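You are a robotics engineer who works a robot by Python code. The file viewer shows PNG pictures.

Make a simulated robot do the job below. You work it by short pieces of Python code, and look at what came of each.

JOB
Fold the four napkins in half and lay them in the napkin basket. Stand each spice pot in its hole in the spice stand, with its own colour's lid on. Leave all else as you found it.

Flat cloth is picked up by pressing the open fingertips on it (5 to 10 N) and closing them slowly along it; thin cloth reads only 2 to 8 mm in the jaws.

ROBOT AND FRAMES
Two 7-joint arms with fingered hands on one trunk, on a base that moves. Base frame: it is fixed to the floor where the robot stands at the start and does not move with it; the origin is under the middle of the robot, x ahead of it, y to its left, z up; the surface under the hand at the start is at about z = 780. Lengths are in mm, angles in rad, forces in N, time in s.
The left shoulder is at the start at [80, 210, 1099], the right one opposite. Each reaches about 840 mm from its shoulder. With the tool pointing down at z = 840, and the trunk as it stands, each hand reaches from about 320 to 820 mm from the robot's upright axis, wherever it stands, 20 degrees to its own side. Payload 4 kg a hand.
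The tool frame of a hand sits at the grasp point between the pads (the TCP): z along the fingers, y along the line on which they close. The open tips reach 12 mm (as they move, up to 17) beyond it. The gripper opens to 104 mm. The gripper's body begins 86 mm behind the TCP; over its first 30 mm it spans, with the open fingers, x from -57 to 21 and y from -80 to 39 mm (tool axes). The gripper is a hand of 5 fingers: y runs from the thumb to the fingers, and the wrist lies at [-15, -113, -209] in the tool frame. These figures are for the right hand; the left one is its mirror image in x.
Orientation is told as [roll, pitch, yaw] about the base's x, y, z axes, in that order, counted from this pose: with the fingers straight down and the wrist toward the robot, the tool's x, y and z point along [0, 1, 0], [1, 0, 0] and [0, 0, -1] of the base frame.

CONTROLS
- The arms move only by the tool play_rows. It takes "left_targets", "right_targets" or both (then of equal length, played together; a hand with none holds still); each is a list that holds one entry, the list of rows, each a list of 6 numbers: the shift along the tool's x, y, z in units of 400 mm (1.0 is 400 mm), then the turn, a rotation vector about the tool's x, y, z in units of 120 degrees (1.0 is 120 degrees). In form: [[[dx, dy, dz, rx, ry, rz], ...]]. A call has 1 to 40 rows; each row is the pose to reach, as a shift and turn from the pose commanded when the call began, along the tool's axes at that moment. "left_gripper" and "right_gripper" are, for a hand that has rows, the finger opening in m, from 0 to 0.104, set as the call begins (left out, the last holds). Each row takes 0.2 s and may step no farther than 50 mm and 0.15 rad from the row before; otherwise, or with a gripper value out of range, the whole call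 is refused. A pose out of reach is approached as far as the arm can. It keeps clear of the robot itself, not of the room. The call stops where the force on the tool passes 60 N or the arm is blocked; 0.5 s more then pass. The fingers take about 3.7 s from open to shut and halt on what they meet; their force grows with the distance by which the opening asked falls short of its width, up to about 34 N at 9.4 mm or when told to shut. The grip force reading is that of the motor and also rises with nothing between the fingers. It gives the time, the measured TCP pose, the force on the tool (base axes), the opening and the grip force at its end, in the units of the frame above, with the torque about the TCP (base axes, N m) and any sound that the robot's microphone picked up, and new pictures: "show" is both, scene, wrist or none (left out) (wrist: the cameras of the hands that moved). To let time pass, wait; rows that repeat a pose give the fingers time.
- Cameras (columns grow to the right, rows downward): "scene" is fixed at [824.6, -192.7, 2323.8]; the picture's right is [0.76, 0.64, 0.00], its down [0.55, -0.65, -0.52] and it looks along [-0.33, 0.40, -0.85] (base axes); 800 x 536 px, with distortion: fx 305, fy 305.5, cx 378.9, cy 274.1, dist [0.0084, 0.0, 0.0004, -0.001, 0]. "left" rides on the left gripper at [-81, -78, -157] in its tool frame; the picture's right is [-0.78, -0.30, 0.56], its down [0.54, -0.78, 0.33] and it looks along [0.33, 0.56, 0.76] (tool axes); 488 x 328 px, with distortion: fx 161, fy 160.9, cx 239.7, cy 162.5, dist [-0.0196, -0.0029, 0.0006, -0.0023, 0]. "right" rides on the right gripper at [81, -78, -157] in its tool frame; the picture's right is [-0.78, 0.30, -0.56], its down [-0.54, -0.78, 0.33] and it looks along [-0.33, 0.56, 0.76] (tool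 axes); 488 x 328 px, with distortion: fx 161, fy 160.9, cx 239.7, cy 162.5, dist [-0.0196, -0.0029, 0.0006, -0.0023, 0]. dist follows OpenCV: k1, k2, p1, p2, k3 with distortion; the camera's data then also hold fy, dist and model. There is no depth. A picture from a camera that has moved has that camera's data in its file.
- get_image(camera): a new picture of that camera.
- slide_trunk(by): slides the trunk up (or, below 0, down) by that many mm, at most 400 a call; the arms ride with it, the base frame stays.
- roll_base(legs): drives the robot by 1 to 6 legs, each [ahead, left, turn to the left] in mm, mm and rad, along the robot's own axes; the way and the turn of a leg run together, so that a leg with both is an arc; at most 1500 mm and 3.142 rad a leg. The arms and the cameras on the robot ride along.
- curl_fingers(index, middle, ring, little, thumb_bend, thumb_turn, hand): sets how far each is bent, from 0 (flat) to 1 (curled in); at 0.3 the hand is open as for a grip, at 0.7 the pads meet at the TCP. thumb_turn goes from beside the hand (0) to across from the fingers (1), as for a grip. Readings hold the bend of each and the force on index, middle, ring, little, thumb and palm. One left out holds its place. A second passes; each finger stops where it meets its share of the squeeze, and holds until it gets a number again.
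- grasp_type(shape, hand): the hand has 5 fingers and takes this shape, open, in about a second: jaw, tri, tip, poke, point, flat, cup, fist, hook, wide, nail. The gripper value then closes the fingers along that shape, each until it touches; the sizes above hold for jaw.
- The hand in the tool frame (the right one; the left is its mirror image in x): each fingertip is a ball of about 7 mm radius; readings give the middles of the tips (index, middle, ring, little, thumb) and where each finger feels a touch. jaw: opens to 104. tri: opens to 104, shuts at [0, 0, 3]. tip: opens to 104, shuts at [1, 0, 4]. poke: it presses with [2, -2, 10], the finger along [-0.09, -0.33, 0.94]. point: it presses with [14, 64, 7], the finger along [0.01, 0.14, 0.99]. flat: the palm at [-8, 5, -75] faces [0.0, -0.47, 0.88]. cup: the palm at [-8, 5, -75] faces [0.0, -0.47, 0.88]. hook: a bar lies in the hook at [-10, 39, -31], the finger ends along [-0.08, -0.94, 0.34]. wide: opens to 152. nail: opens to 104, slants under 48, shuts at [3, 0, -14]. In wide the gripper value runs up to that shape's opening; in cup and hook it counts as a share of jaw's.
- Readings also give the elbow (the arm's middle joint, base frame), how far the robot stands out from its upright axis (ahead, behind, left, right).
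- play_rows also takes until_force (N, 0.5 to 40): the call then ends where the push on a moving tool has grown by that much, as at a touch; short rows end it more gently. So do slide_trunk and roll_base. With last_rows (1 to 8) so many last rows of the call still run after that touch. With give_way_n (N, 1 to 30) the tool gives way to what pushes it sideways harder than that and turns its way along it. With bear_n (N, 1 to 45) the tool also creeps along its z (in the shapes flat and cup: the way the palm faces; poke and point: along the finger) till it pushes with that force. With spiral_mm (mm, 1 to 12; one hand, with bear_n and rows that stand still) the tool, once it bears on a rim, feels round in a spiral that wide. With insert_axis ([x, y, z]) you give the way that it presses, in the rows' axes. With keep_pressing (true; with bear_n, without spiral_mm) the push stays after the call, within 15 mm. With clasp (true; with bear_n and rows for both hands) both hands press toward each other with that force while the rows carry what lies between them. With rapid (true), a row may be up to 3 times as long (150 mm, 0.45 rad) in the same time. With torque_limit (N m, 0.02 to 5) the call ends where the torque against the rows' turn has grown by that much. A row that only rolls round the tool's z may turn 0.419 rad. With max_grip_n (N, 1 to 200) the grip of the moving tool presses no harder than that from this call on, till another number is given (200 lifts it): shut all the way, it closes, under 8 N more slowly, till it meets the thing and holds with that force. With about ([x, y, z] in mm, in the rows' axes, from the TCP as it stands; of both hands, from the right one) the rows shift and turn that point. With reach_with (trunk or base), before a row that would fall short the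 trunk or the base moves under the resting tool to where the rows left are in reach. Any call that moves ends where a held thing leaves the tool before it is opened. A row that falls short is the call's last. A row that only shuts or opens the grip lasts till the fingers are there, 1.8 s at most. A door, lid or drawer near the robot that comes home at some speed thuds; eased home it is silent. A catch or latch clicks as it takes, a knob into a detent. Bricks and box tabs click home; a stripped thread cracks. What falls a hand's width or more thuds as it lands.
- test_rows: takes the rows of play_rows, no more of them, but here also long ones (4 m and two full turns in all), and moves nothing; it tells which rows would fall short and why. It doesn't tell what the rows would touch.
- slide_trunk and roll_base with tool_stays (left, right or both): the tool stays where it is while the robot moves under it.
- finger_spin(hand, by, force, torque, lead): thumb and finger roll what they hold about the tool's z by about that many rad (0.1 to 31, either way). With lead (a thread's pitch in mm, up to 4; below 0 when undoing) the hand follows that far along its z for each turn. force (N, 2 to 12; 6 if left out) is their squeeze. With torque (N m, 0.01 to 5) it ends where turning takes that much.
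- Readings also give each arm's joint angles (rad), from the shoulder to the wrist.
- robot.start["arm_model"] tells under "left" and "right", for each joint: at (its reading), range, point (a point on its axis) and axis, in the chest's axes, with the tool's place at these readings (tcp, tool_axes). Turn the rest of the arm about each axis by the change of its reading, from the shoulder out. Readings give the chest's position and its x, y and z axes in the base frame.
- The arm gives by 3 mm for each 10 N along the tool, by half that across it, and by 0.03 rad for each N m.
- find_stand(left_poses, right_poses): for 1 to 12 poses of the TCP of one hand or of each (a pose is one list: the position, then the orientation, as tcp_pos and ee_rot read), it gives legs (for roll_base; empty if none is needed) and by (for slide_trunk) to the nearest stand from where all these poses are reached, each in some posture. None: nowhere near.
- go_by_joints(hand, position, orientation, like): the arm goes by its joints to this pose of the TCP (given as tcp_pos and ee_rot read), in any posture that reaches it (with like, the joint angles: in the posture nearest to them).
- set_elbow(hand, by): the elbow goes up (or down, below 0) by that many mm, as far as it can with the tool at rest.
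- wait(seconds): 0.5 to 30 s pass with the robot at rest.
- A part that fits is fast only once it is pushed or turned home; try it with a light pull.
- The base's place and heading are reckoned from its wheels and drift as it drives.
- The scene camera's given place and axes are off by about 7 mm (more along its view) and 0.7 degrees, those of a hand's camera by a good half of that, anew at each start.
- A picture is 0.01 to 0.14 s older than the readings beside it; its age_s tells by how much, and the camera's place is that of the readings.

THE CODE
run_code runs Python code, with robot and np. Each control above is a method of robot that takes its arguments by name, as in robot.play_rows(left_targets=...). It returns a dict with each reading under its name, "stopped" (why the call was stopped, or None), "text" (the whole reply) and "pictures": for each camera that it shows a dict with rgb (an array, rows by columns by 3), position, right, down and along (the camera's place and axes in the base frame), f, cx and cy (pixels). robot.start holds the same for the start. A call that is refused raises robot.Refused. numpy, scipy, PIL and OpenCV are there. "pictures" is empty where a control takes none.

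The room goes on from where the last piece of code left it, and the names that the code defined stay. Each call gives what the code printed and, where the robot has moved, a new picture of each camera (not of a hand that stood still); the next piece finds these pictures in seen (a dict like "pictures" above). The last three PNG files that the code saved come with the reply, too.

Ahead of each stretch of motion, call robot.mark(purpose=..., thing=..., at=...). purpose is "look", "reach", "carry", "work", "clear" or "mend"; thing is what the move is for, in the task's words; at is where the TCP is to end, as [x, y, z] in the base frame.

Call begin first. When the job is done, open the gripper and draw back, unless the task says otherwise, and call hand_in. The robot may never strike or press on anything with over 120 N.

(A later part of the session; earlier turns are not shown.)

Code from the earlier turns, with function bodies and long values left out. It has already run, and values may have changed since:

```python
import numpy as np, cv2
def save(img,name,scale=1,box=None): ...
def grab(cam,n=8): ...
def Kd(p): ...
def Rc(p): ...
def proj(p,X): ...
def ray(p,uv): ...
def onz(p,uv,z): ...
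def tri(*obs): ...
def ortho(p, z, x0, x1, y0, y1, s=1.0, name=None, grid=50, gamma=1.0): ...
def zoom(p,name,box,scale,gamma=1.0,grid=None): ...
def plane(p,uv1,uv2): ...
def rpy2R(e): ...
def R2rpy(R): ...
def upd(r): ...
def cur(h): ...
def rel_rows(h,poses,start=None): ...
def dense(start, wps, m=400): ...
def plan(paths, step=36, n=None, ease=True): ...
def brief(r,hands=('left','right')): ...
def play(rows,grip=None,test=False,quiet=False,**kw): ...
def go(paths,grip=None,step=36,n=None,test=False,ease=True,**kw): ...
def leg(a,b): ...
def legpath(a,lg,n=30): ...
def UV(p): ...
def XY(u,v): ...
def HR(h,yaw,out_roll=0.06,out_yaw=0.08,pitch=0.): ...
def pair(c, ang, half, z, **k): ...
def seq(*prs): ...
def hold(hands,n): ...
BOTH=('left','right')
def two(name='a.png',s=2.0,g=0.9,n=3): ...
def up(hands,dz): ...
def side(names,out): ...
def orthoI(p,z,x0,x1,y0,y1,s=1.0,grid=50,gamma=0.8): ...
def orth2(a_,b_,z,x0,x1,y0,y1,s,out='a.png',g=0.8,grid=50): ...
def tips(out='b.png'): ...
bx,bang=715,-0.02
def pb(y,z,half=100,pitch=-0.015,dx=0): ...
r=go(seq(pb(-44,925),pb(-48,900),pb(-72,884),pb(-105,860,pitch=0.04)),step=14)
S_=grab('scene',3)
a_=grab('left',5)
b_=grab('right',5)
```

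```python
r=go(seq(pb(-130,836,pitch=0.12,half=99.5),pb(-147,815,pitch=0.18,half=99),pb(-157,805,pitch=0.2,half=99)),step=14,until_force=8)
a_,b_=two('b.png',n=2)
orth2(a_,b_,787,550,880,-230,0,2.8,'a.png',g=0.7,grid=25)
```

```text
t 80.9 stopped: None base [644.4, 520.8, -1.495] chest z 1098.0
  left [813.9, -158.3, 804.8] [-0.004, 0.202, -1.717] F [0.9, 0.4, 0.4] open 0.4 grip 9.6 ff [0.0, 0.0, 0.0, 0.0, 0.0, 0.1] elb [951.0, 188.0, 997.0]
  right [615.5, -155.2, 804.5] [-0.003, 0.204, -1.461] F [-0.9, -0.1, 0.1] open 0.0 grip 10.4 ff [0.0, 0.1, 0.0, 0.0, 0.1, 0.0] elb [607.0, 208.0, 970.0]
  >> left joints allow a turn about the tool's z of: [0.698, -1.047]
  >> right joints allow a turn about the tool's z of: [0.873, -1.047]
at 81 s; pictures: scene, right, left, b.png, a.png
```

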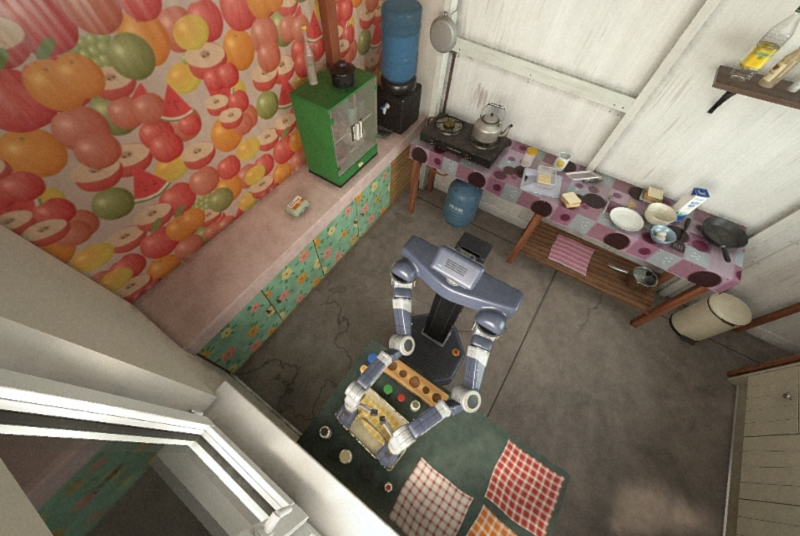

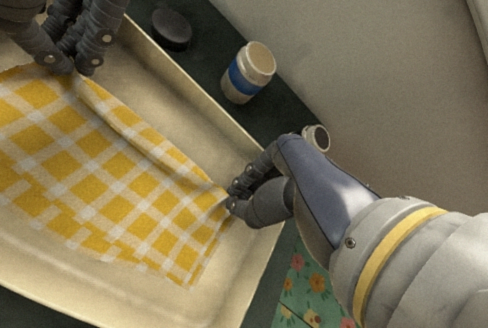

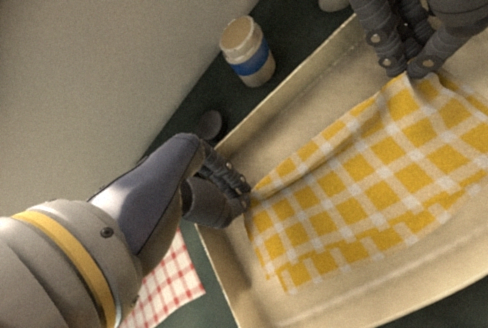

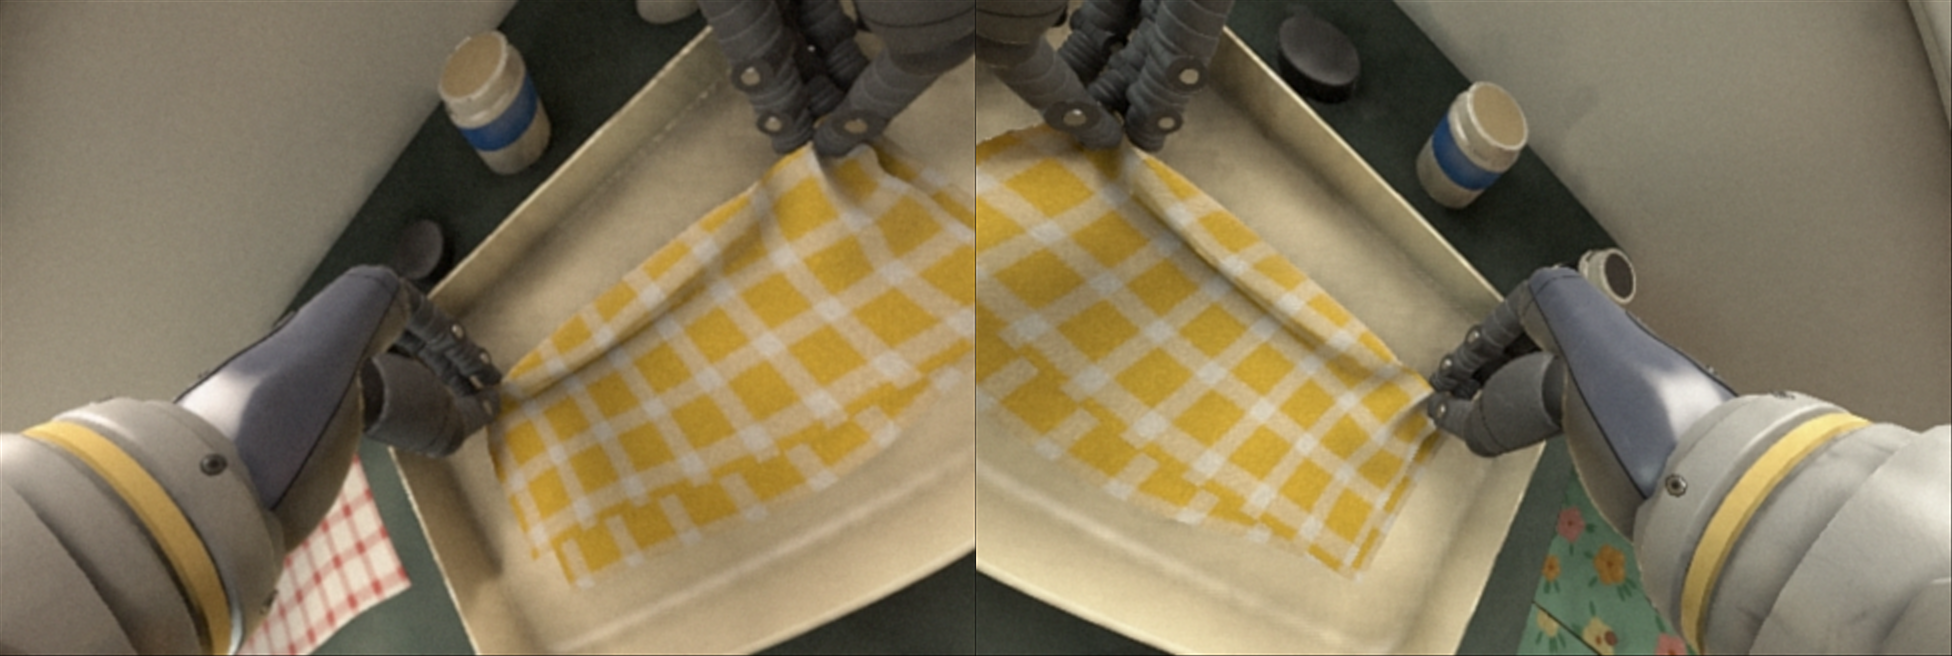

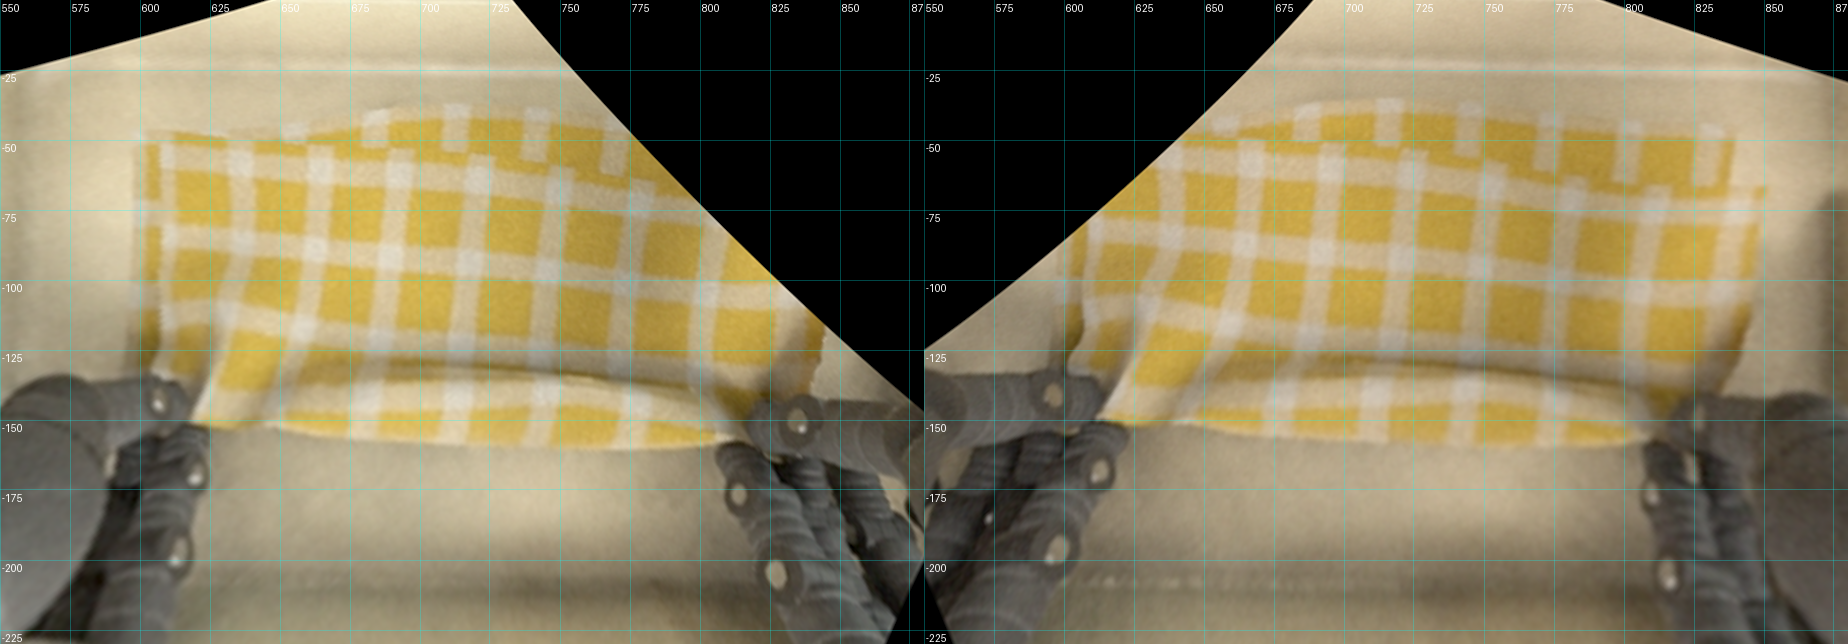

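```python
robot.mark(purpose='clear',thing='let go of the yellow napkin',at=[814.,-165.,860.])
r=play(hold(BOTH,1),grip={'left':20,'right':20})
print(r['left_fingertips'],r['right_fingertips'])
a_,b_=tips('b.png')
orth2(a_,b_,787,550,880,-230,0,2.8,'a.png',g=0.7,grid=25)
```

```text
t 82.3 stopped: None base [644.4, 520.8, -1.495] chest z 1098.0
  left [813.8, -158.6, 804.9] [-0.004, 0.202, -1.717] F [0.8, 0.2, 0.2] open 21.8 grip 0.1 ff [0.0, 0.0, 0.0, 0.0, 0.0, 0.1] elb [951.0, 188.0, 997.0]
  right [615.2, -155.2, 804.7] [0.003, 0.209, -1.459] F [-0.8, 0.5, 0.7] open 20.4 grip 0.0 ff [0.2, 0.1, 0.0, 0.0, 0.0, 0.0] elb [606.0, 207.0, 971.0]
  >> left_mean force: [0.8, 0.48, 0.35]
  >> right_mean force: [-0.86, 0.59, 0.5]
  >> left joints allow a turn about the tool's z of: [0.698, -1.047]
  >> right joints allow a turn about the tool's z of: [0.873, -1.047]
[[-5.8, 16.8, 2.9], [11.9, 18.7, 3.7], [27.8, 16.5, 0.2], [41.7, 19.1, -11.6], [0.0, -18.5, 3.1]] [[6.3, 17.2, 4.2], [-11.7, 17.9, 3.6], [-28.0, 16.7, 0.5], [-43.0, 19.1, -11.8], [0.6, -17.2, 3.0]]
at 82 s; pictures: scene, right, left, b.png, a.png
```

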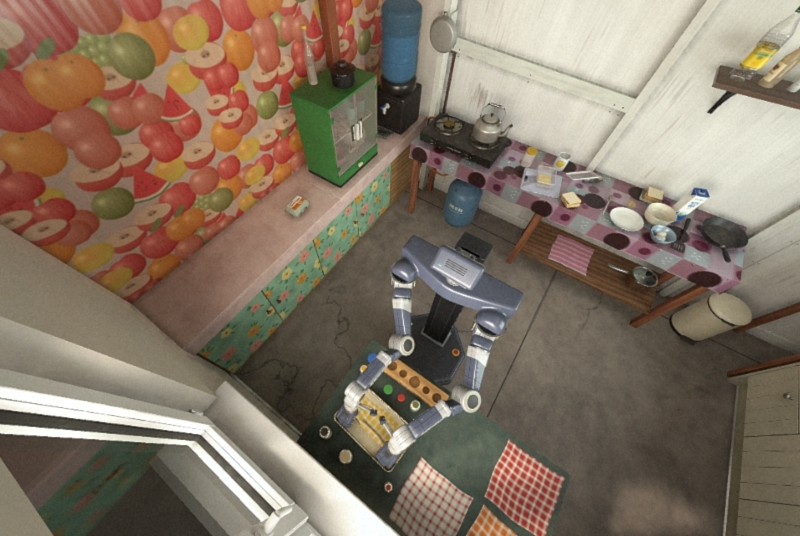

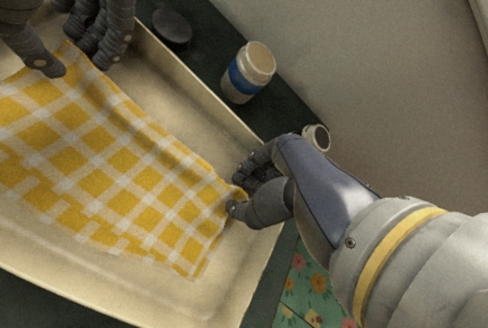

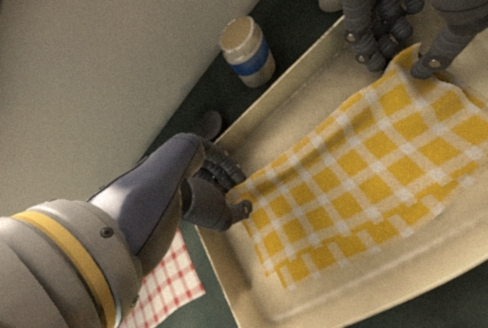

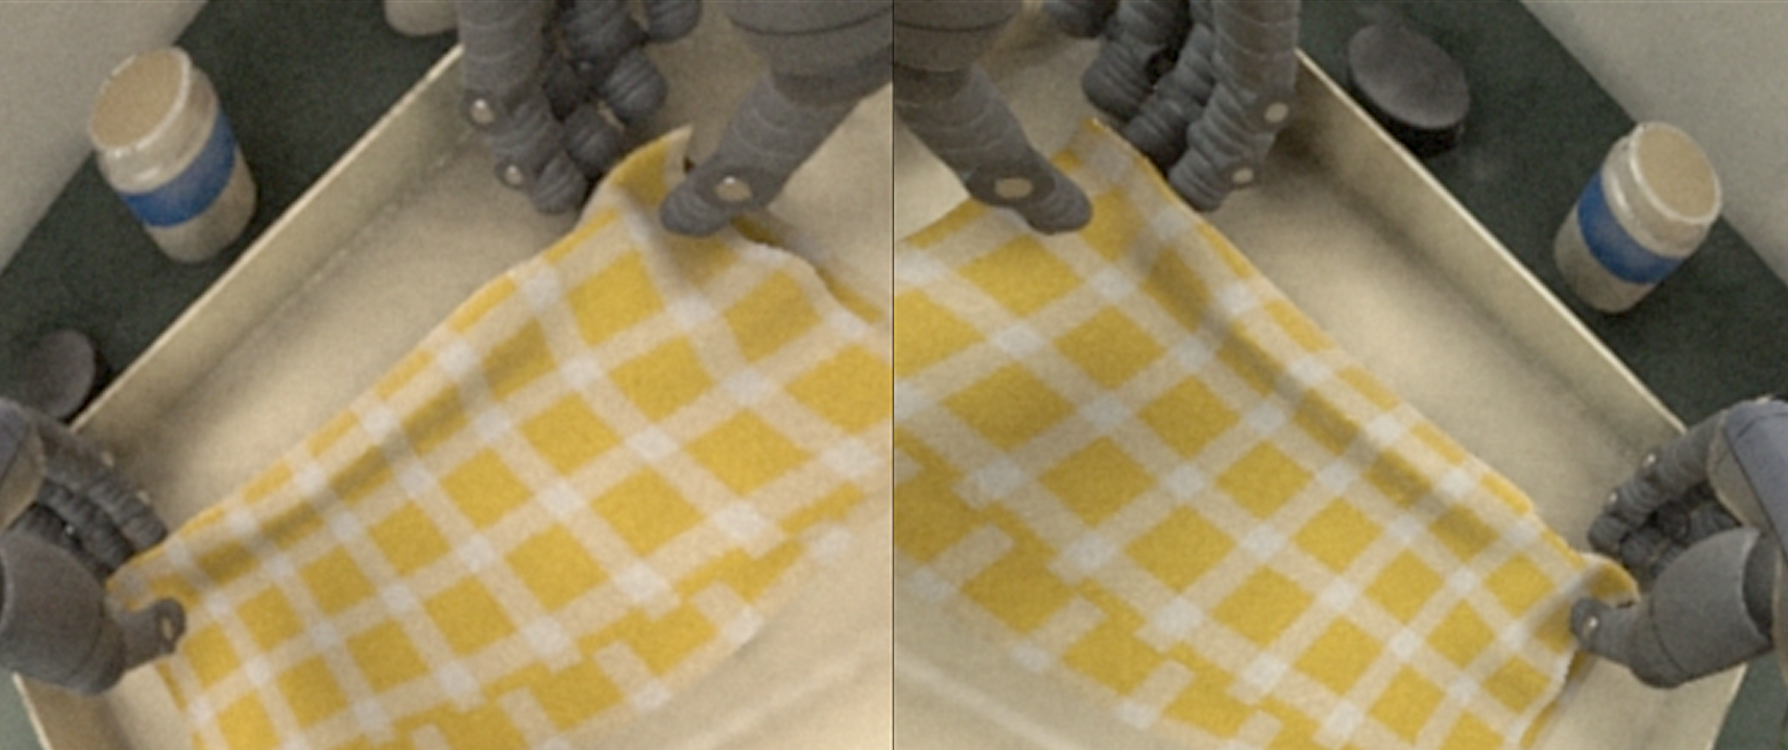

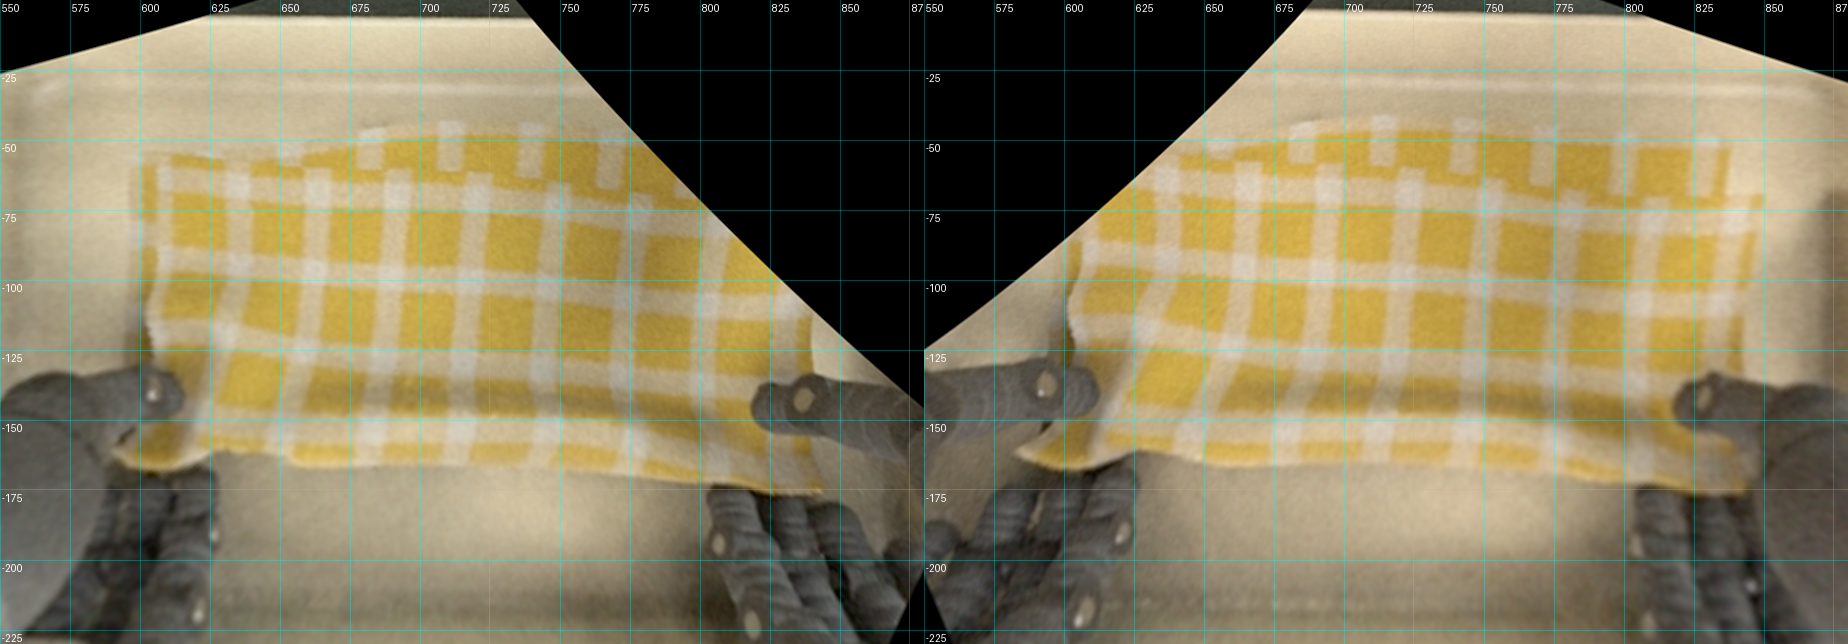

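```python
def pp(c,ang,z,half=96,pitch=-0.006,oy=0.12): return pair(c,ang,half,z,out_roll=0.0,out_yaw=oy,pitch=pitch)
r=go(seq(pb(-153,830,pitch=0.16,half=99),pp((715,-160),0.03,880),pp((715,-175),0.07,915)),step=22)
a_=grab('left',3);b_=grab('right',3);S_=grab('scene',3)
orth2(a_,b_,787,530,900,-250,20,2.5,'a.png',g=0.7,grid=25)
```

```text
t 84.4 stopped: None base [644.4, 520.8, -1.495] chest z 1098.5
  left [810.5, -167.7, 915.0] [0.0, -0.002, -1.625] F [-1.5, 0.5, -0.9] open 21.6 grip 0.1 ff [0.1, 0.0, 0.0, 0.0, 0.0, 0.0] elb [980.0, 190.0, 1026.0]
  right [619.5, -181.4, 915.4] [0.0, -0.009, -1.381] F [-1.4, 1.4, -0.1] open 19.7 grip 0.1 ff [0.0, 0.1, 0.0, 0.0, 0.0, 0.1] elb [620.0, 203.0, 1000.0]
  >> left joints allow a turn about the tool's z of: [1.047, -1.222]
  >> right joints allow a turn about the tool's z of: [1.222, -1.047]
at 84 s; pictures: scene, right, left, a.png
```

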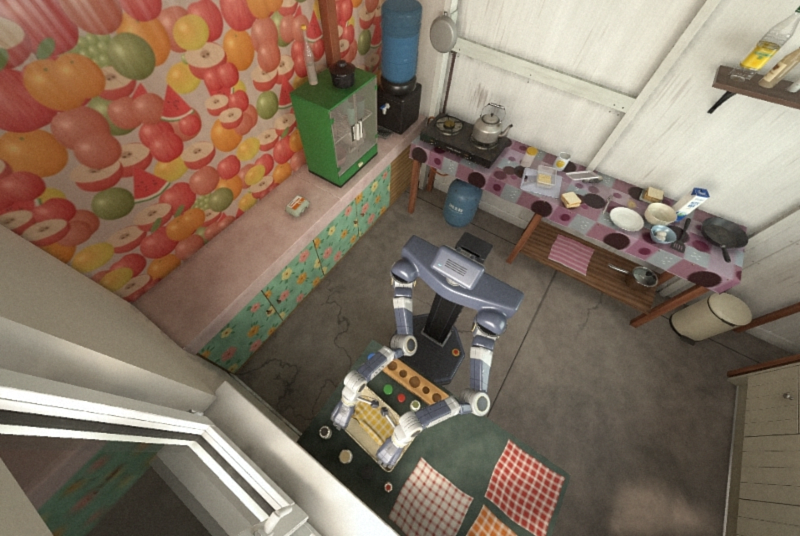

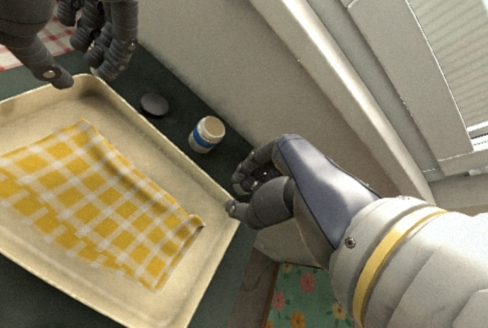

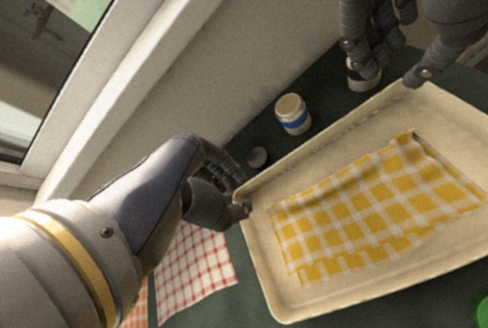

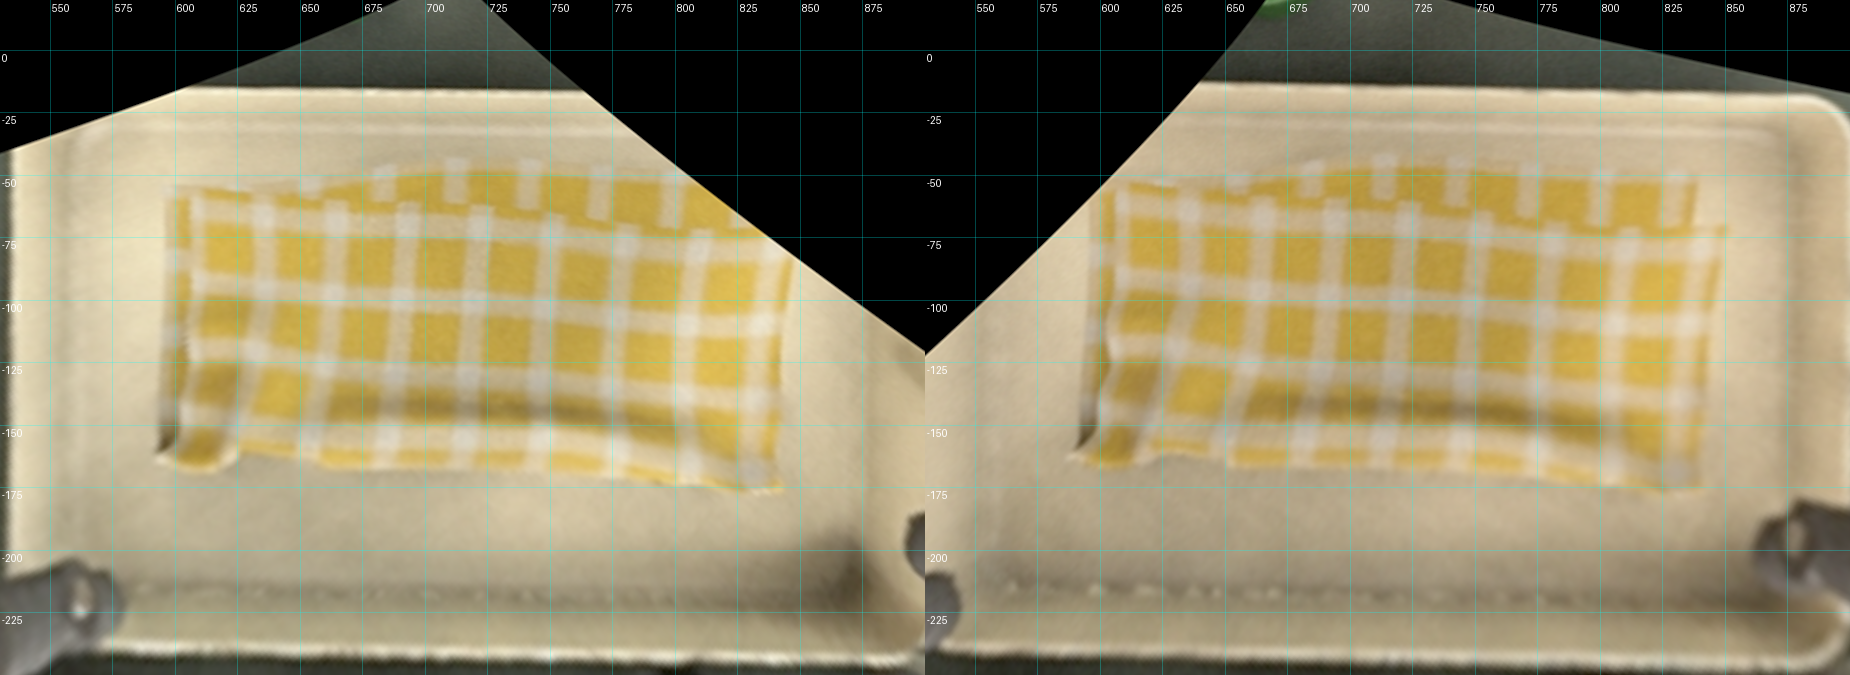

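```python
robot.mark(purpose='work',thing='even up the hem of the yellow napkin',at=[801.,-77.,799.])
RL=HR('left',-np.pi/2,out_roll=0,out_yaw=0.12,pitch=0.0)
r=go({'left':[(np.array([809,-108,850.]),RL),(np.array([809,-97,806.]),RL)]},grip={'left':0},step=24,max_grip_n=5)
r=play(hold(['left'],7),bear_n=3.5)
p,R=cur('left')
r=go({'left':[(p+[-8,20,0],R)]},n=6,bear_n=3.5)
a_=grab('left',2);b_=grab('right',2)
orth2(a_,b_,787,530,900,-250,20,2.5,'a.png',g=0.7,grid=25)
```

```text
t 86.8 stopped: None base [644.4, 520.8, -1.495] chest z 1098.0
  left [809.5, -97.8, 806.1] [0.005, -0.002, -1.688] F [0.2, 0.0, 0.6] open 0.0 grip 2.7 ff [0.0, 0.0, 0.1, 0.1, 0.0, 0.0] elb [1013.0, 248.0, 942.0]
  >> left joints allow a turn about the tool's z of: [1.571, -1.92]
t 88.6 stopped: None base [644.4, 520.8, -1.495] chest z 1098.0
  left [809.3, -98.2, 800.2] [0.005, -0.002, -1.688] F [0.4, -0.2, 1.0] open 0.0 grip 3.5 ff [0.1, 0.1, 0.1, 0.0, 0.1, 0.0] elb [1012.0, 250.0, 940.0]
  >> left_mean force: [0.47, -0.27, 0.88]
  >> right_mean force: [-1.35, 1.38, -0.09]
  >> left joints allow a turn about the tool's z of: [1.571, -1.92]
t 90.1 stopped: None base [644.4, 520.8, -1.495] chest z 1098.1
  left [801.4, -78.4, 796.9] [0.003, -0.007, -1.686] F [0.4, -2.3, 4.2] open 0.0 grip 5.0 ff [0.1, 0.0, 0.0, 0.1, 0.0, 0.0] elb [1014.0, 260.0, 929.0]
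  >> left joints allow a turn about the tool's z of: [1.745, -2.094]
at 90 s; pictures: scene, left, a.png
```

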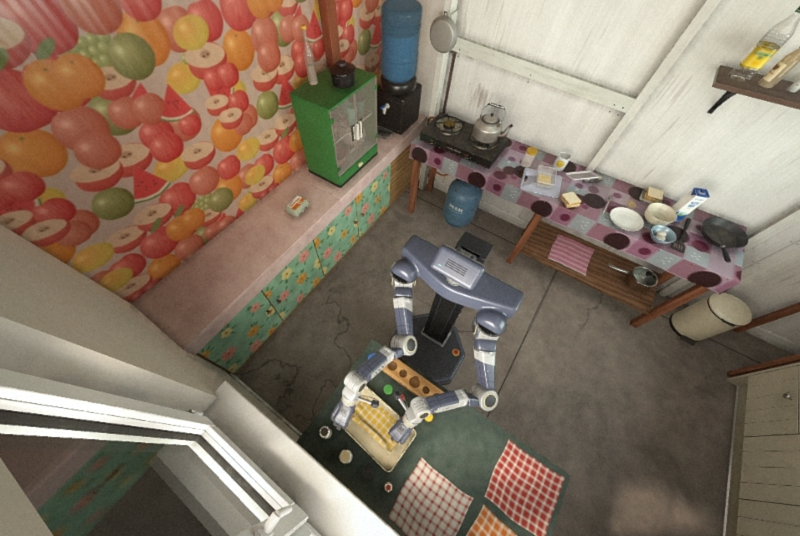

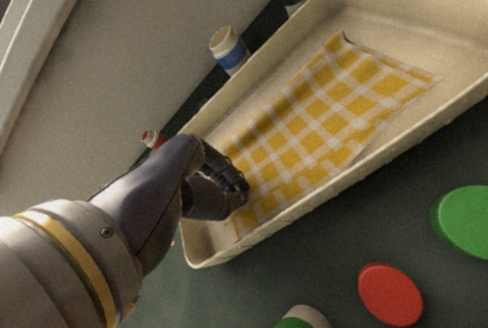

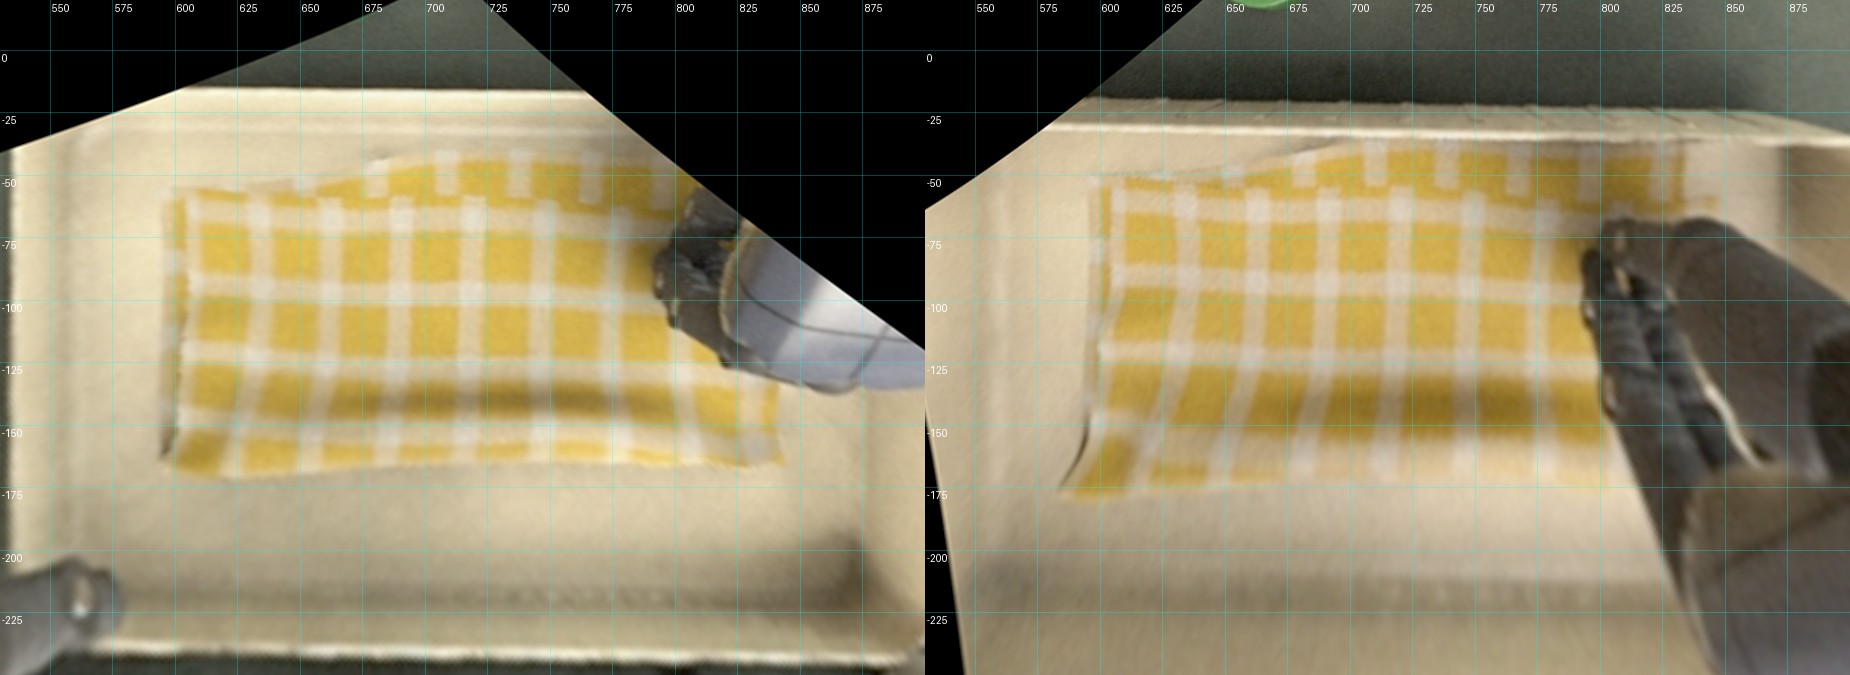

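```python
robot.mark(purpose='reach',thing='white checked napkin',at=[1175.,-198.,794.])
P_=pp((715,-175),0.07,915)
p,R=cur('left')
r=go({'left':[(p+[0,-2,35],R),P_['left']],'right':[cur('right'),P_['right']]},grip={'left':58,'right':58},step=22,max_grip_n=6)
r=upd(robot.roll_base(legs=[[25,366,0]])); brief(r)
a_=grab('left',4);b_=grab('right',4)
orth2(a_,b_,782,900,1270,-380,-30,2.5,'a.png',g=0.7,grid=25)
```

```text
t 92.6 stopped: None base [644.4, 520.8, -1.495] chest z 1098.6
  left [809.9, -168.5, 912.0] [-0.004, 0.0, -1.625] F [-1.1, 1.8, 0.1] open 56.6 grip 0.1 ff [0.0, 0.0, 0.0, 0.1, 0.0, 0.0] elb [975.0, 190.0, 1019.1]
  right [619.8, -182.0, 914.7] [0.0, -0.009, -1.382] F [-1.4, 0.0, 0.6] open 58.0 grip 0.1 ff [0.0, 0.1, 0.0, 0.0, 0.1, 0.1] elb [620.0, 203.0, 1000.0]
  >> left joints allow a turn about the tool's z of: [1.047, -1.222]
  >> right joints allow a turn about the tool's z of: [1.222, -1.047]
t 95.1 stopped: None base [1017.3, 527.7, -1.5] chest z 1098.6
  left [1174.6, -163.4, 912.5] [0.0, -0.002, -1.628] F [0.4, 0.2, -1.5] open 56.6 grip 0.1 ff [0.0, 0.0, 0.0, 0.0, 0.0, 0.0] elb [1343.0, 194.0, 1019.0]
  right [983.8, -176.4, 914.5] [0.002, -0.009, -1.386] F [-1.6, 2.1, -0.4] open 58.0 grip 0.1 ff [0.0, 0.1, 0.0, 0.1, 0.0, 0.0] elb [987.0, 208.1, 999.0]
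at 95 s; pictures: scene, right, left, a.png
```

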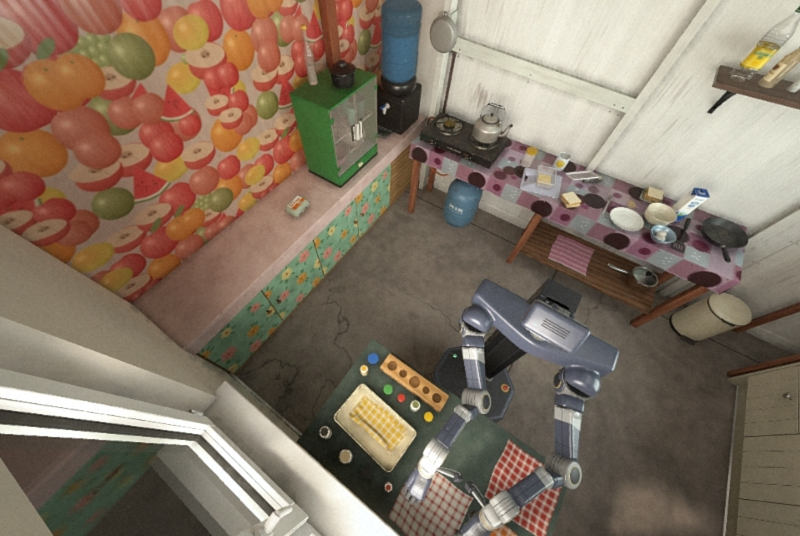

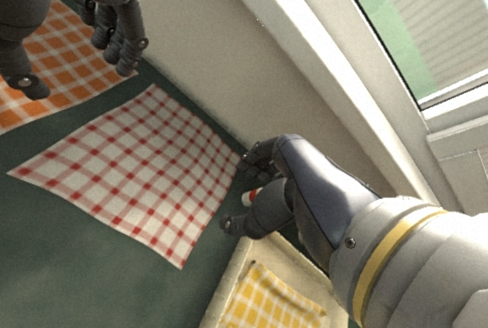

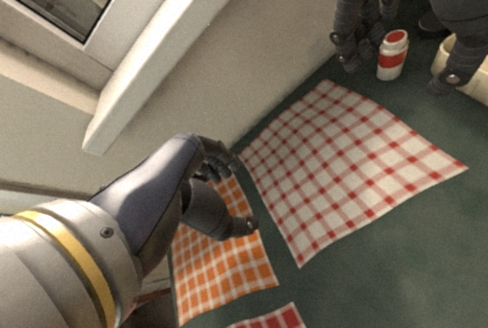

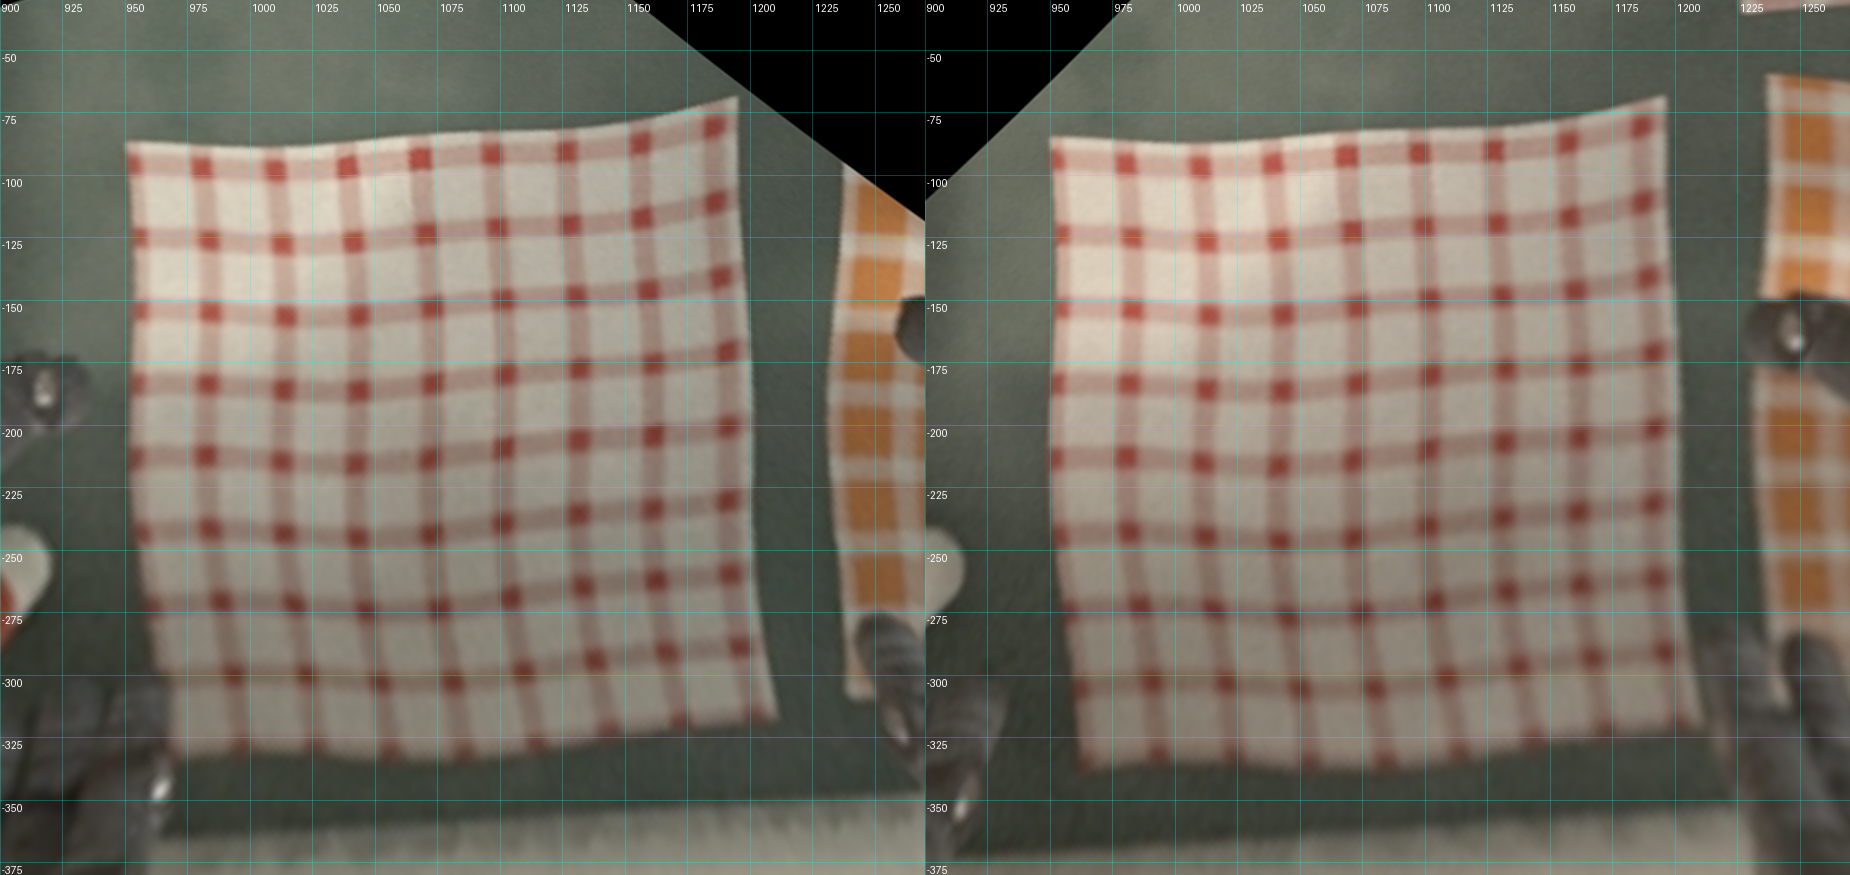

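```python
def pinch(c,ang,pitch=-0.006,half=96,via=None):
    c=np.array(c,float)
    w=[pp(c,ang,830,half,pitch),pp(c,ang,795.5,half,pitch)]
    r=go(seq(*w),step=24,quiet=True)
    r=play(hold(BOTH,6),bear_n=6.5)
    print(r['left_fingertips'],r['right_fingertips'])
    a0=grab('left',1);b0=grab('right',1)
    r=play(hold(BOTH,1),grip={'left':0,'right':0},bear_n=6.5,max_grip_n=7)
    print(r['left_fingertips'],r['right_fingertips'])
    return r
c=(1076.5,-205.5);ang=0.058
robot.mark(purpose='work',thing='pinch the white napkin on its middle line',at=[1172.,-200.,793.])
r=pinch(c,ang)
a_,b_=tips()
orth2(a_,b_,782,900,1270,-380,-30,2.5,'a.png',g=0.7,grid=25)
```

```text
t 98.9 stopped: None base [1017.7, 527.6, -1.5] chest z 1098.7
  left [1173.9, -200.8, 792.5] [-0.002, -0.007, -1.632] F [1.6, 0.6, 6.4] open 58.0 grip 0.1 ff [0.1, 0.0, 0.0, 0.0, 0.0, 0.1] elb [1305.0, 194.0, 982.0]
  right [982.2, -211.6, 793.2] [0.0, -0.007, -1.393] F [-0.7, 1.6, 6.6] open 58.8 grip 0.1 ff [0.4, 0.1, 0.0, 0.0, 0.0, 0.1] elb [951.0, 199.0, 968.0]
  >> left_mean force: [0.6, 0.14, 4.98]
  >> right_mean force: [-0.78, 0.83, 4.93]
  >> left joints allow a turn about the tool's z of: [0.698, -0.873]
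  >> right joints allow a turn about the tool's z of: [0.873, -0.698]
[[-6.4, 35.5, 3.9], [10.4, 35.9, 4.5], [26.9, 37.0, -0.1], [43.0, 38.8, -12.2], [0.3, -37.5, 2.7]] [[5.6, 36.6, 3.7], [-10.8, 36.2, 4.3], [-27.6, 36.8, 0.9], [-42.3, 38.7, -11.7], [0.1, -37.9, 2.7]]
t 102.9 stopped: stopped in row 1 (left hand): the held thing left the tool; the commanded pose is now the measured one base [1017.7, 527.5, -1.5] chest z 1098.4
  left [1172.7, -202.2, 793.0] [-0.004, -0.01, -1.637] F [-0.1, 1.5, 2.2] open 6.2 grip 0.1 ff [0.0, 0.0, 0.0, 0.0, 1.5, 0.0] elb [1305.0, 194.0, 981.0]
  right [982.2, -214.7, 794.4] [-0.002, -0.01, -1.393] F [-0.5, 0.3, -1.7] open 5.0 grip 7.4 ff [0.0, 0.0, 0.1, 0.0, 0.0, 0.0] elb [951.0, 198.0, 968.0]
  >> left_touch: [-, -, -, -, [-2.4, -16.2, 11.8]]
  >> left joints allow a turn about the tool's z of: [0.698, -0.873]
  >> right joints allow a turn about the tool's z of: [0.873, -0.698]
  >> stopped in row 1 (left hand): the held thing left the tool; the commanded pose is now the measured one
[[-6.0, 0.7, 3.1], [11.4, 19.5, 4.3], [28.0, 0.6, 1.3], [42.5, 3.1, -12.5], [-0.2, -12.9, 2.5]] [[5.3, -3.5, 1.6], [-11.7, 7.2, 3.8], [-28.0, -1.2, -0.3], [-41.5, 1.8, -12.4], [-0.3, -13.2, 2.2]]
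at 103 s; pictures: scene, right, left, b.png, a.png
```

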